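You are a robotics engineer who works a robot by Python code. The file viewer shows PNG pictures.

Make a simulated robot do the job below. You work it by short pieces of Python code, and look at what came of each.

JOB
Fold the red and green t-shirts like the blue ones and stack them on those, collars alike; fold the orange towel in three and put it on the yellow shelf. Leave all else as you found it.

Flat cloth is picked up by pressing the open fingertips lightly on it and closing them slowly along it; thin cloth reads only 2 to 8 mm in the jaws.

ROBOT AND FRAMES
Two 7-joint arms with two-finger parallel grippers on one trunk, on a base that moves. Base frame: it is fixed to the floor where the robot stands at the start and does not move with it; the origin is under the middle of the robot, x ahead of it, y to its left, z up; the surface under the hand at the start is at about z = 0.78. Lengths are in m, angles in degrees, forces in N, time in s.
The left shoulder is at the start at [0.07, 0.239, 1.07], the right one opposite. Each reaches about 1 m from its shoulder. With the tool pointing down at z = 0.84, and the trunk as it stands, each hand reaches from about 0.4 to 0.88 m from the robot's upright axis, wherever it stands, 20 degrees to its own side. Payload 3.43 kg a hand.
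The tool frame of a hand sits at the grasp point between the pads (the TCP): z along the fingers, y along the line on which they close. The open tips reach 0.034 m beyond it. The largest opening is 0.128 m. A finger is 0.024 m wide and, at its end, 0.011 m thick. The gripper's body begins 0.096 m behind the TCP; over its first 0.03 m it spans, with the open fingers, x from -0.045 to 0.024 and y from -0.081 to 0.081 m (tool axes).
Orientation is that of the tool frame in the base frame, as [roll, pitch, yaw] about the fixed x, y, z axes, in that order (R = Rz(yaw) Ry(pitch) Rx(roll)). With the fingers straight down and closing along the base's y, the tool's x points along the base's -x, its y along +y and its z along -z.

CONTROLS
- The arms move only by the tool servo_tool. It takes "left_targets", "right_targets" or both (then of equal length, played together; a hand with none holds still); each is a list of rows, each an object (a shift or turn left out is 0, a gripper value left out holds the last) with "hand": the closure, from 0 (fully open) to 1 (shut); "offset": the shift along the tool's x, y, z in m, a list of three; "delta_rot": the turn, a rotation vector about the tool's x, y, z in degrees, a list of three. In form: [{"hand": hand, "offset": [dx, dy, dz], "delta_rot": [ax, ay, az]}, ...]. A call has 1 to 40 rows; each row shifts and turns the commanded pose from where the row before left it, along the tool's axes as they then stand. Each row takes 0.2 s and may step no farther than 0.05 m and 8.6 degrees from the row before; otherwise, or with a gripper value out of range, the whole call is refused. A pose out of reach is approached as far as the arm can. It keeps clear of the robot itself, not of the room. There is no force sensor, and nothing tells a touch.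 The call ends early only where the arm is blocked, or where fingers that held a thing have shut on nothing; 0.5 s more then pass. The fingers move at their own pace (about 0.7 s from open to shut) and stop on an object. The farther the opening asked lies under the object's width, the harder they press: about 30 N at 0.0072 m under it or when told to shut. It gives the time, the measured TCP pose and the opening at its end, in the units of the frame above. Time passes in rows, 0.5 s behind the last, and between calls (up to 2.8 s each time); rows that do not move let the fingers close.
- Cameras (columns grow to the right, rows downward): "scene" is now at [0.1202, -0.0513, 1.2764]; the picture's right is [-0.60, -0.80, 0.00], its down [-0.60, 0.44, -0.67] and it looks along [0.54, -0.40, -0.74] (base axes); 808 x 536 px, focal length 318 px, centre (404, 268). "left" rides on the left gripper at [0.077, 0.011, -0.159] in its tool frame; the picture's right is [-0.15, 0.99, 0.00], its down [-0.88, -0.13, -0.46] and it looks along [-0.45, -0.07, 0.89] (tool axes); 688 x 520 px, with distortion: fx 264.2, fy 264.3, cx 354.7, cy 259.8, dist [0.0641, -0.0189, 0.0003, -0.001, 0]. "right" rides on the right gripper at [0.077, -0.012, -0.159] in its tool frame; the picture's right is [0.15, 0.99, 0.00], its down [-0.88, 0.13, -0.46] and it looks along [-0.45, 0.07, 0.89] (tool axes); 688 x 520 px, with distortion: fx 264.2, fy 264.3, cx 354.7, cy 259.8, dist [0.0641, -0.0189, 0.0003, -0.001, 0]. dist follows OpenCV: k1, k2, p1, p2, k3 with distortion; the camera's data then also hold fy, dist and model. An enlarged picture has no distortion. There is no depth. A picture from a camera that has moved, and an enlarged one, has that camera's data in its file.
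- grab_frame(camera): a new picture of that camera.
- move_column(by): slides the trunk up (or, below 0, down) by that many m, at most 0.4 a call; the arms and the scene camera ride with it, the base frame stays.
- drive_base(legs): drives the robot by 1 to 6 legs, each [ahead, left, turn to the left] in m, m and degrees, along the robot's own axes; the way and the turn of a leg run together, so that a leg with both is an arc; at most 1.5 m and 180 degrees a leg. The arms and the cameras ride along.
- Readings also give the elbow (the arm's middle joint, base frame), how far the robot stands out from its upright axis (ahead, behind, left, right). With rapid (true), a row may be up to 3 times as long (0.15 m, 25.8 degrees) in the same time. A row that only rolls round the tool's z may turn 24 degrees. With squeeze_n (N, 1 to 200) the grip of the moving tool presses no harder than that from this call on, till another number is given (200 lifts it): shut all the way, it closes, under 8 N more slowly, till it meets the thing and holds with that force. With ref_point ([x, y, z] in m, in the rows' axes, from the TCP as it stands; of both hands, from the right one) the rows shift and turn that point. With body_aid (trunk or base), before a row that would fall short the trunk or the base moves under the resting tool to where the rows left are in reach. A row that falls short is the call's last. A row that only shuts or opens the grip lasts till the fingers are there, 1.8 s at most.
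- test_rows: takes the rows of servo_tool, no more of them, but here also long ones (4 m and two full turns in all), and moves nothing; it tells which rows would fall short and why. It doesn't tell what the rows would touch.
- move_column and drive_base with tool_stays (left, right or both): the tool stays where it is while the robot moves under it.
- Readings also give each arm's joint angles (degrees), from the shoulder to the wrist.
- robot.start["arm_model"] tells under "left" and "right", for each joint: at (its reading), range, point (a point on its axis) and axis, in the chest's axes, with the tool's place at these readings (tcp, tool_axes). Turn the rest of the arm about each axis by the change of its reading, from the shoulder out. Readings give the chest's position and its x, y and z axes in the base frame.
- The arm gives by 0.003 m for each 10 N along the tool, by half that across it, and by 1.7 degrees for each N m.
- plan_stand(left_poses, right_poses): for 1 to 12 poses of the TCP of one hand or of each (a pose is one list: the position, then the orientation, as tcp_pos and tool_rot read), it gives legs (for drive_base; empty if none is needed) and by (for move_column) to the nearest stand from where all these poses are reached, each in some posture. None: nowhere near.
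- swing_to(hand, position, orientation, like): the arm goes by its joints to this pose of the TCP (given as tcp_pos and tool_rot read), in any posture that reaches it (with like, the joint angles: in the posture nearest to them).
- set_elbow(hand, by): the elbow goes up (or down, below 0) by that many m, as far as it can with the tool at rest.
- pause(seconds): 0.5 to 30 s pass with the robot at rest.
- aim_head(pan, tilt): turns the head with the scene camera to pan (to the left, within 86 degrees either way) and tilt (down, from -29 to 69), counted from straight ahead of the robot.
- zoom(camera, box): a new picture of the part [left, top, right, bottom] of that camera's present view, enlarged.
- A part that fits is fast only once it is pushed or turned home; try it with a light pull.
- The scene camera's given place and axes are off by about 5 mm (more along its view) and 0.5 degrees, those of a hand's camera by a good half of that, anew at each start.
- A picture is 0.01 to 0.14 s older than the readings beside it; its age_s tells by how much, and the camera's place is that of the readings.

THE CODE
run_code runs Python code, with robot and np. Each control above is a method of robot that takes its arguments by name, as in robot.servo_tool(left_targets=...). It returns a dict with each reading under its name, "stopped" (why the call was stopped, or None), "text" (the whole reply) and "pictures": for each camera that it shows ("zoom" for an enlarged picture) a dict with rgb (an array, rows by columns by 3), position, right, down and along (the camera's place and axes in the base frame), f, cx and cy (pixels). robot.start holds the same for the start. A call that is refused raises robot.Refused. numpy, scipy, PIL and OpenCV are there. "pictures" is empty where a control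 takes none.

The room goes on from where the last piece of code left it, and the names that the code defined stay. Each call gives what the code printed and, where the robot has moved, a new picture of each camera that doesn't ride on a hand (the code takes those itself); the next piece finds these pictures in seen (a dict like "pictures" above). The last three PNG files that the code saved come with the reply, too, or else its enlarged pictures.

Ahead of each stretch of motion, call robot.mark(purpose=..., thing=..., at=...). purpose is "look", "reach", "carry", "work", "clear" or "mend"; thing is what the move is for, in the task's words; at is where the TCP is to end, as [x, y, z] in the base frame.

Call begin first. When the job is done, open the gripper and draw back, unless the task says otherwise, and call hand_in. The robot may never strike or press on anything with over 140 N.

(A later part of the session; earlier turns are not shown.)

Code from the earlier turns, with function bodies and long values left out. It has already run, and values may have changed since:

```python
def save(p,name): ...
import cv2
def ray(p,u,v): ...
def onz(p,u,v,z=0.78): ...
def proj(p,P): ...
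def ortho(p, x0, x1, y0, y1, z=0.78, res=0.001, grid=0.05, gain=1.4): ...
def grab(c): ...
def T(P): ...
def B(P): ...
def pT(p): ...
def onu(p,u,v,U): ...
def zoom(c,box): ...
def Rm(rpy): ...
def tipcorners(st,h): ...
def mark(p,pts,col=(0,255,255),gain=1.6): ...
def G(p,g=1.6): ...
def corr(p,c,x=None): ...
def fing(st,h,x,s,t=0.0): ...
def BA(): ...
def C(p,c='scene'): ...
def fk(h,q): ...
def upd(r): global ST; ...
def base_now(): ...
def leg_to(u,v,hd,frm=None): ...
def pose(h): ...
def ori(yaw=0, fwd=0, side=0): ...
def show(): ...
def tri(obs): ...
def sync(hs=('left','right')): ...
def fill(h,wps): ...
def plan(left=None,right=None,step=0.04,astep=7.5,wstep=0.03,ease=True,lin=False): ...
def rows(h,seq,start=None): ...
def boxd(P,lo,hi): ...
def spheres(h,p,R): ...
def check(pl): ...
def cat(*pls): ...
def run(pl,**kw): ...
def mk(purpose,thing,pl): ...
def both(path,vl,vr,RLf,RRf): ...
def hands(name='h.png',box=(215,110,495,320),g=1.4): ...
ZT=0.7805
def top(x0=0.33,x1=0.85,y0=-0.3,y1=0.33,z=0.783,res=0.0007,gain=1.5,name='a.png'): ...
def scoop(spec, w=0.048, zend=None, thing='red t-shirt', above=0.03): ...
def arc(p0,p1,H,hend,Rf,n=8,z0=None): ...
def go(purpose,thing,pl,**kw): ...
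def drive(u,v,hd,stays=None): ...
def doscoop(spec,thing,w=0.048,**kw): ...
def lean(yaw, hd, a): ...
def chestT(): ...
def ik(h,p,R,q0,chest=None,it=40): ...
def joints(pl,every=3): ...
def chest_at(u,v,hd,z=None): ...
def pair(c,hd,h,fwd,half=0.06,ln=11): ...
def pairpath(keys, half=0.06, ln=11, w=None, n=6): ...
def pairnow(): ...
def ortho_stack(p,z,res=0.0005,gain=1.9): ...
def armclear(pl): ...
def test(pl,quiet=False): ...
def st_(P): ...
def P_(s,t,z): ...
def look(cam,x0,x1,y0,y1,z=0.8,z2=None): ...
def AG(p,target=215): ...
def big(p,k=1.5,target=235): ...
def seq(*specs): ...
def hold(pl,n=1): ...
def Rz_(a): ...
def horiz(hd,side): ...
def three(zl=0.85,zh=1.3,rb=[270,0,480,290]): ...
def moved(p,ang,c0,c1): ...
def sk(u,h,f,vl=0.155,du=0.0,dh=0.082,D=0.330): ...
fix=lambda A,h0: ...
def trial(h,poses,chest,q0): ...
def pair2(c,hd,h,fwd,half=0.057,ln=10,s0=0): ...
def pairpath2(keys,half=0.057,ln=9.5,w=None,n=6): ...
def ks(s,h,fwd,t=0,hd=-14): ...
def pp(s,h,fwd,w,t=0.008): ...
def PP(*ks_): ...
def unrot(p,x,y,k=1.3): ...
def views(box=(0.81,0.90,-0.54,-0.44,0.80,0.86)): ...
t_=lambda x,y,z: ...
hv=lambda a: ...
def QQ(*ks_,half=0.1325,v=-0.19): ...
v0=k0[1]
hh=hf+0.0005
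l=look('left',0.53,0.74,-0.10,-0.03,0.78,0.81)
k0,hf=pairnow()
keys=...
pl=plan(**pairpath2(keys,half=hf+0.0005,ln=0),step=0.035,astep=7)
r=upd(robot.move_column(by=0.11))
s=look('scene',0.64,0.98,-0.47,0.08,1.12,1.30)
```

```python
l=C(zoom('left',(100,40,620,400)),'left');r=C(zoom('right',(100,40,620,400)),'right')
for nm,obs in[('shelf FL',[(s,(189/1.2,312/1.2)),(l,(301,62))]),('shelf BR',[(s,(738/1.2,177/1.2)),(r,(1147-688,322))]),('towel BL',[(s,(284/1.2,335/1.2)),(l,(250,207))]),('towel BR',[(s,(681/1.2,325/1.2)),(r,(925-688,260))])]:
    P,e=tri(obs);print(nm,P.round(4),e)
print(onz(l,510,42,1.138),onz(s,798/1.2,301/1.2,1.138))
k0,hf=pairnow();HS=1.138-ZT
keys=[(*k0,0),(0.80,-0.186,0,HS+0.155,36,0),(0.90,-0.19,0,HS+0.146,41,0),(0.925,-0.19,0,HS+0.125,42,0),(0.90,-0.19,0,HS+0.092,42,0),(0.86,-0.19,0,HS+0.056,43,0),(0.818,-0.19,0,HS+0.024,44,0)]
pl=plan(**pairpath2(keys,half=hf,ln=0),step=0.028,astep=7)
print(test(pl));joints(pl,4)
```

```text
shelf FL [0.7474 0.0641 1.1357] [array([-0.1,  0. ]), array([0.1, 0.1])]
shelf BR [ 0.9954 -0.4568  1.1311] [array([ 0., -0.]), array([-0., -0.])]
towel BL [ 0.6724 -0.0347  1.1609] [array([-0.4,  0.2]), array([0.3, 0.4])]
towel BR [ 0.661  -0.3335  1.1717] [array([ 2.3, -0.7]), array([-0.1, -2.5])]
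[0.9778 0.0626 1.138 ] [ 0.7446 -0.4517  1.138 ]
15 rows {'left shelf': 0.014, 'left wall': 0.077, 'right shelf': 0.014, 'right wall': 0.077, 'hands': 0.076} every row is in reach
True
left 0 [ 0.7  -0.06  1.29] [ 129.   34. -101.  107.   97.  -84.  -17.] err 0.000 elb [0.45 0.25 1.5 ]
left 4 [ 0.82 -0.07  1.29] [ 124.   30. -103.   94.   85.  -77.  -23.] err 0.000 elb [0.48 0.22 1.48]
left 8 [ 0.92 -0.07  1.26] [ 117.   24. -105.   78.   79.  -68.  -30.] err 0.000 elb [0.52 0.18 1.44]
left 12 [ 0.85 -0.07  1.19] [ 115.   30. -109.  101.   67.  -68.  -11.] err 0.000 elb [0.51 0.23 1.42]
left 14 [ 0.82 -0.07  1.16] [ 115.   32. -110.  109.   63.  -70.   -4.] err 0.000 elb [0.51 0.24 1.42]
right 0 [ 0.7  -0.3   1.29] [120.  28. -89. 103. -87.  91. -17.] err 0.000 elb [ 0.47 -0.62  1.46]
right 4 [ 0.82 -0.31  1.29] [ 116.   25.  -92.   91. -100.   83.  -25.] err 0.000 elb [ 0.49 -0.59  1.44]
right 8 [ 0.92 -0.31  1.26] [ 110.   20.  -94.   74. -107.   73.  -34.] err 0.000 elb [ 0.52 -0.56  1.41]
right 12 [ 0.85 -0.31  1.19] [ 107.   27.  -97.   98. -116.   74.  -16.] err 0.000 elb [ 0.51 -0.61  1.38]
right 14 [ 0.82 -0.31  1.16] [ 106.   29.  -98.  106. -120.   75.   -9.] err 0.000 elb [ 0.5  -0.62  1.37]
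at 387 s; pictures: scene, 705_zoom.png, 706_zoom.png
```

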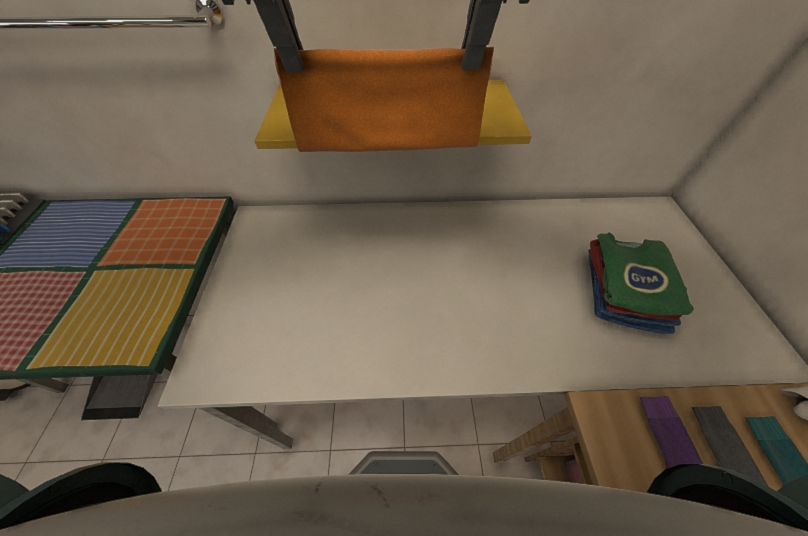

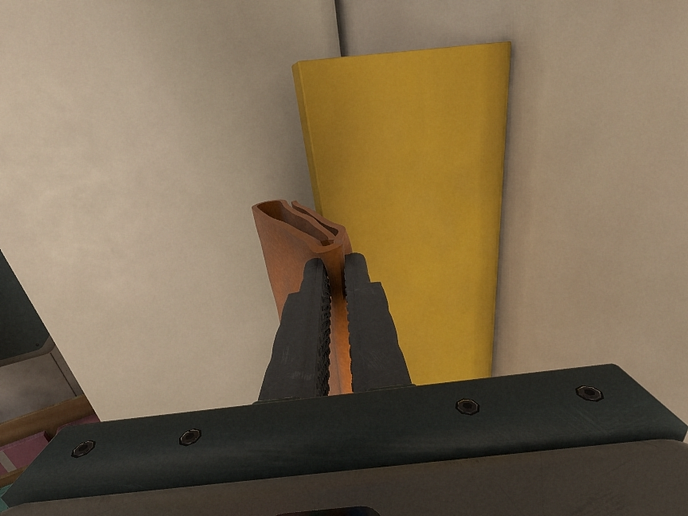

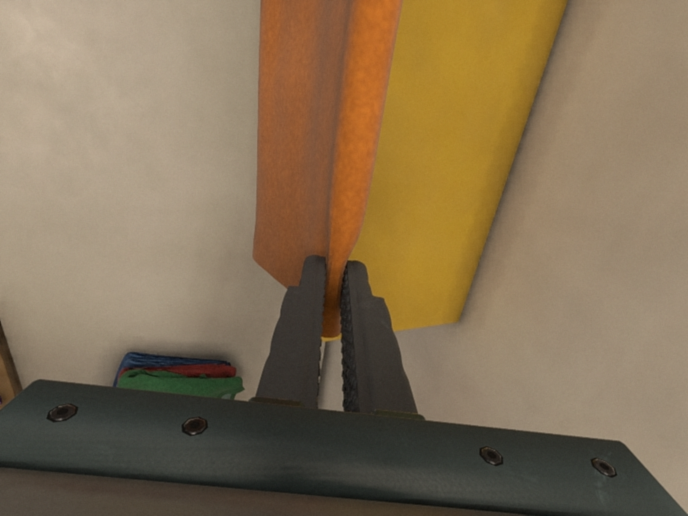

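```python
keys=[(*k0,0),(0.80,-0.186,0,HS+0.156,36,0),(0.89,-0.19,0,HS+0.150,41,0),(0.932,-0.19,0,HS+0.140,42,0)]
pl=plan(**pairpath2(keys,half=hf,ln=0),step=0.028,astep=7)
go('carry','orange towel',pl)
l=C(zoom('left',(200,100,480,312)),'left');save(big(l,1.2),'b.png')
s=look('scene',0.74,0.98,-0.40,0.02,1.13,1.30);save(big(s,1.2,245),'a.png')
```

```text
10 rows {'left wall': 0.069, 'right wall': 0.069, 'hands': 0.076} every row is in reach
left err mm [-1.1 -0.1  1.2] deg [ 0. -0.  0.] w 0.009
right err mm [-1.2 -0.6  1.1] deg [-0.1 -0.2  0.1] w 0.01
at 390 s; pictures: scene, b.png, a.png
```

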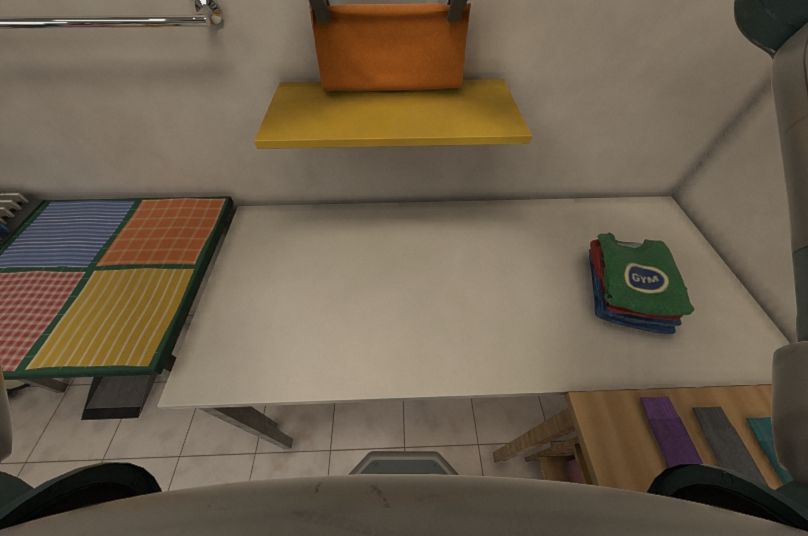

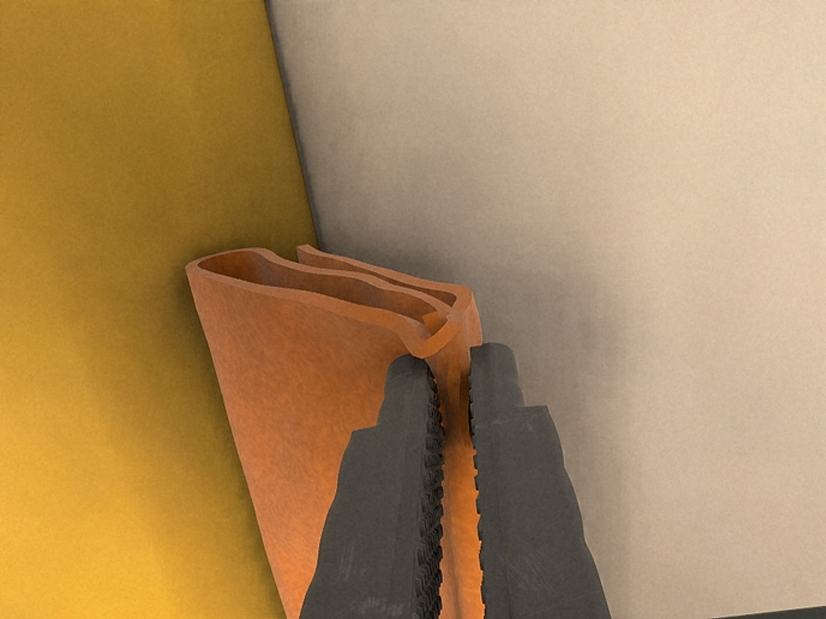

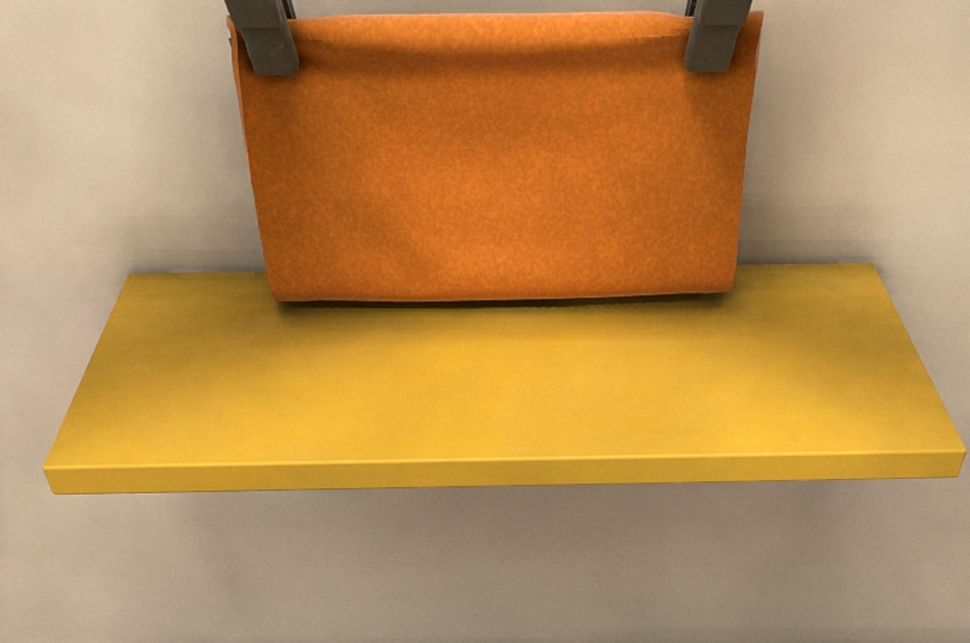

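```python
k0,hf=pairnow()
keys=[(*k0,0),(0.918,-0.19,0,HS+0.125,42,0),(0.885,-0.19,0,HS+0.104,43,0),(0.843,-0.19,0,HS+0.070,44,0),(0.815,-0.19,0,HS+0.042,45,0),(0.803,-0.19,0,HS+0.024,45,0)]
pl=plan(**pairpath2(keys,half=hf,ln=0),step=0.02,astep=7)
go('carry','orange towel',pl)
l=C(zoom('left',(260,130,540,342)),'left');save(big(l,1.2),'b.png')
s=look('scene',0.74,0.98,-0.46,0.07,1.12,1.20);save(big(s,1.2,245),'a.png')
```

```text
10 rows {'left shelf': 0.014, 'left wall': 0.076, 'right shelf': 0.014, 'right wall': 0.076, 'hands': 0.076} every row is in reach
left err mm [-0.9 -0.4  0.6] deg [-0.1  0.  -0.1] w 0.009
right err mm [-1.  -0.3  1. ] deg [-0.2 -0.3 -0.1] w 0.01
at 393 s; pictures: scene, b.png, a.png
```

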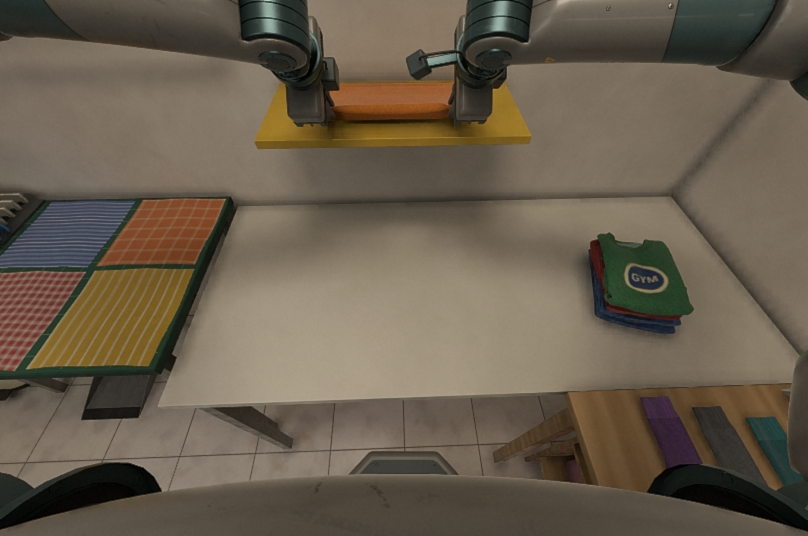

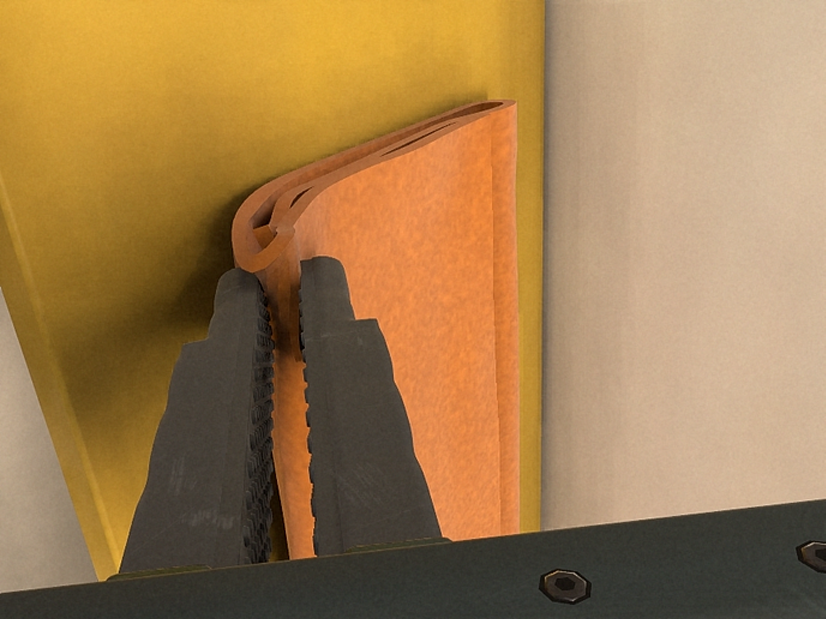

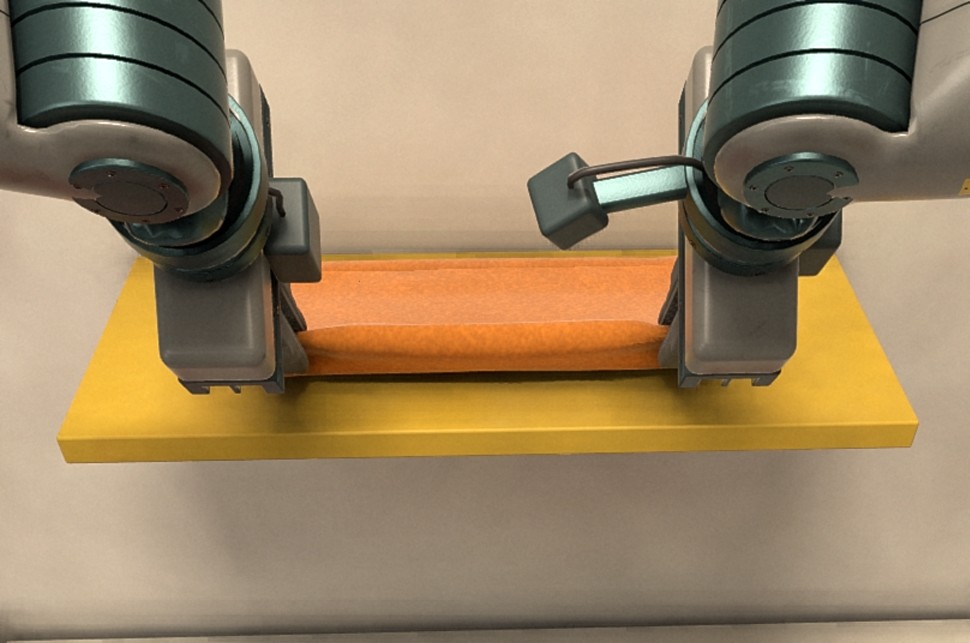

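```python
e=QQ((0.768,HS+0.028,36,0.042),(0.73,HS+0.036,32,0.05),half=hf)
e2=QQ((0.57,HS+0.0,22,0.09),half=0.24)
for h in e: e[h]+=e2[h]
pl=seq((QQ((0.792,HS+0.031,44,0.038),half=hf),dict(wstep=0.012,ease=False)),(e,dict(step=0.03)))
go('clear','orange towel',pl)
s=look('scene',0.74,0.98,-0.46,0.07,1.12,1.17);save(big(s,1.2,245),'a.png')
save(ortho(s,0.70,1.0,-0.48,0.10,1.15,0.0006,gain=1.3),'b.png')
st=look('scene',0.46,0.80,-0.93,-0.62,0.80,0.87);save(np.hstack([cv2.resize(AG(st),(1025,680)),ortho_stack(st,0.862)[:680]]),'c.png')
```

```text
15 rows {'left shelf': 0.016, 'right shelf': 0.016, 'hands': 0.076} every row is in reach
left err mm [-1.1  0.3  0.3] deg [-0.2  0.  -0.1] w 0.091
right err mm [-1.2  0.   0.1] deg [-0.1 -0.3 -0.3] w 0.091
at 397 s; pictures: scene, a.png, b.png, c.png
```

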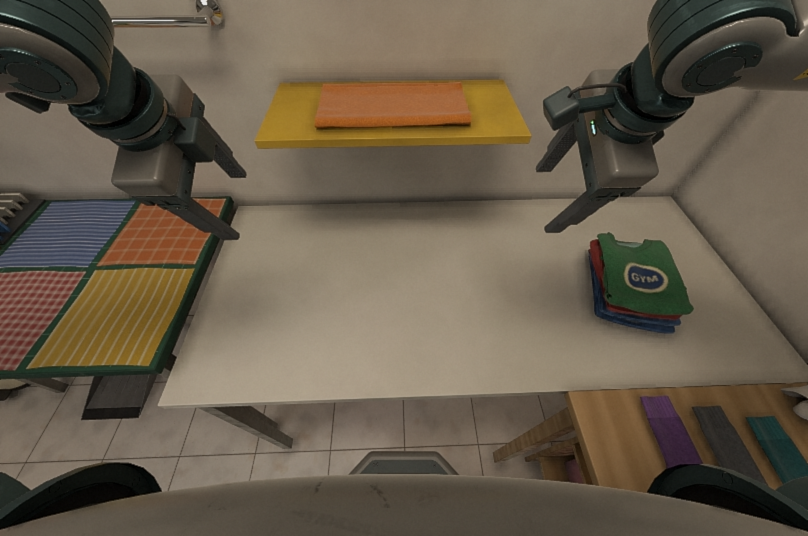

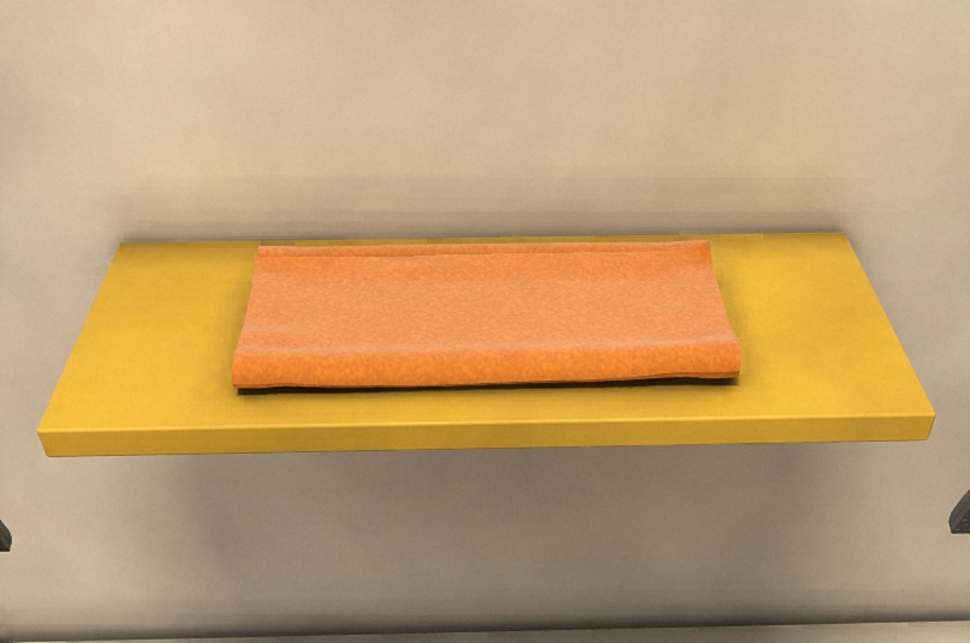

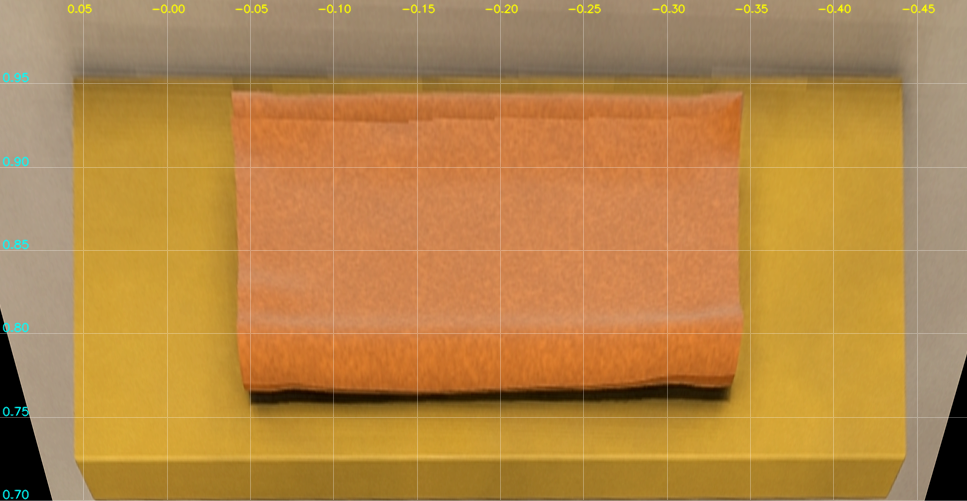

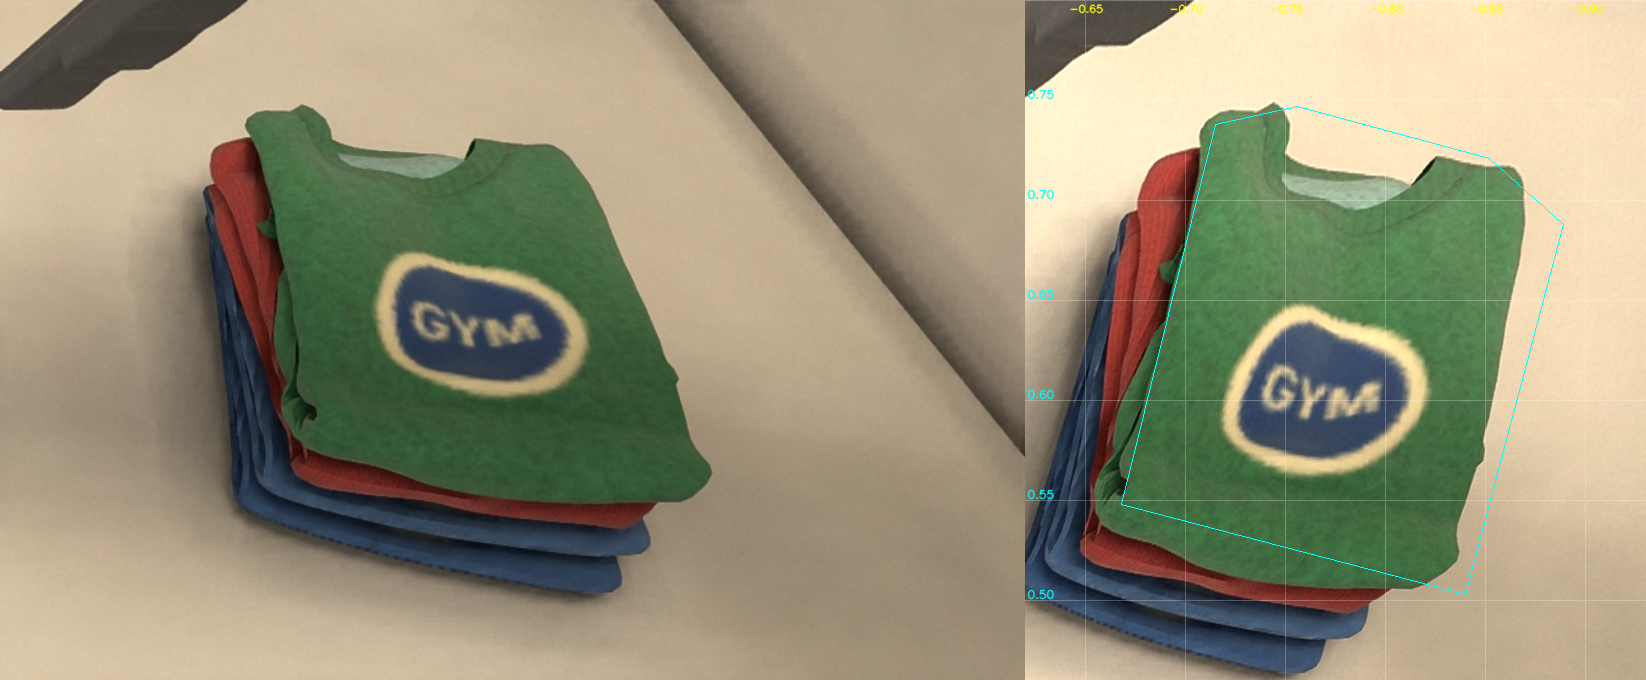

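```python
save(ortho_stack(st,0.815),'a.png')
save(AG(zoom('scene',(0,180,300,420))),'b.png')
save(np.hstack([AG(grab('left')),AG(grab('right'))]),'c.png')
```

```text
at 397 s; pictures: a.png, b.png, c.png
```

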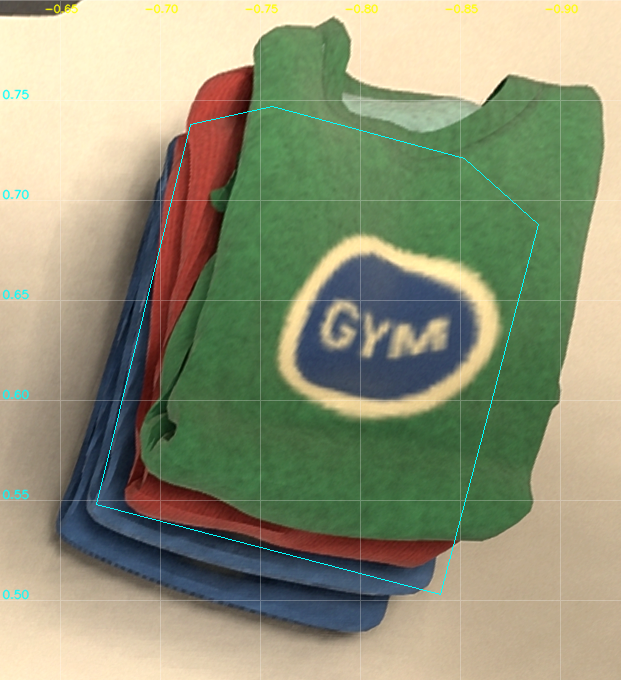

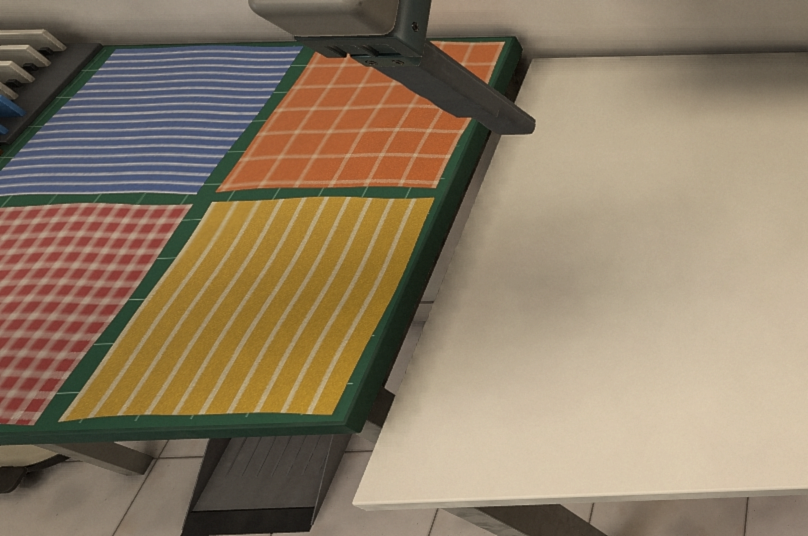

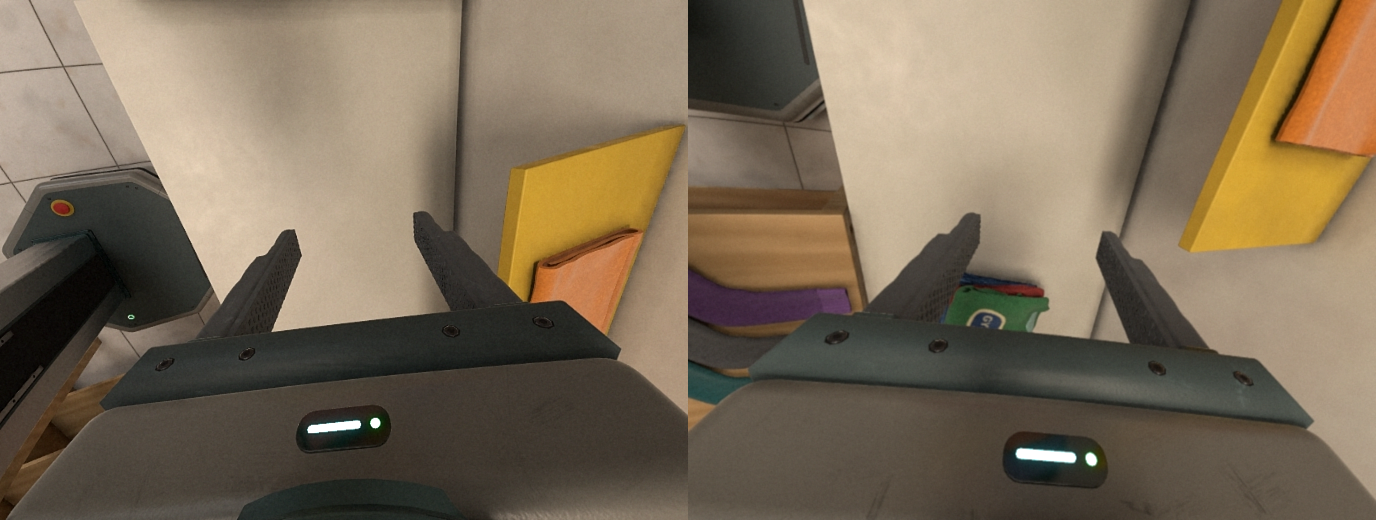

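Request:
hand_in()

```text
Handed in.
```

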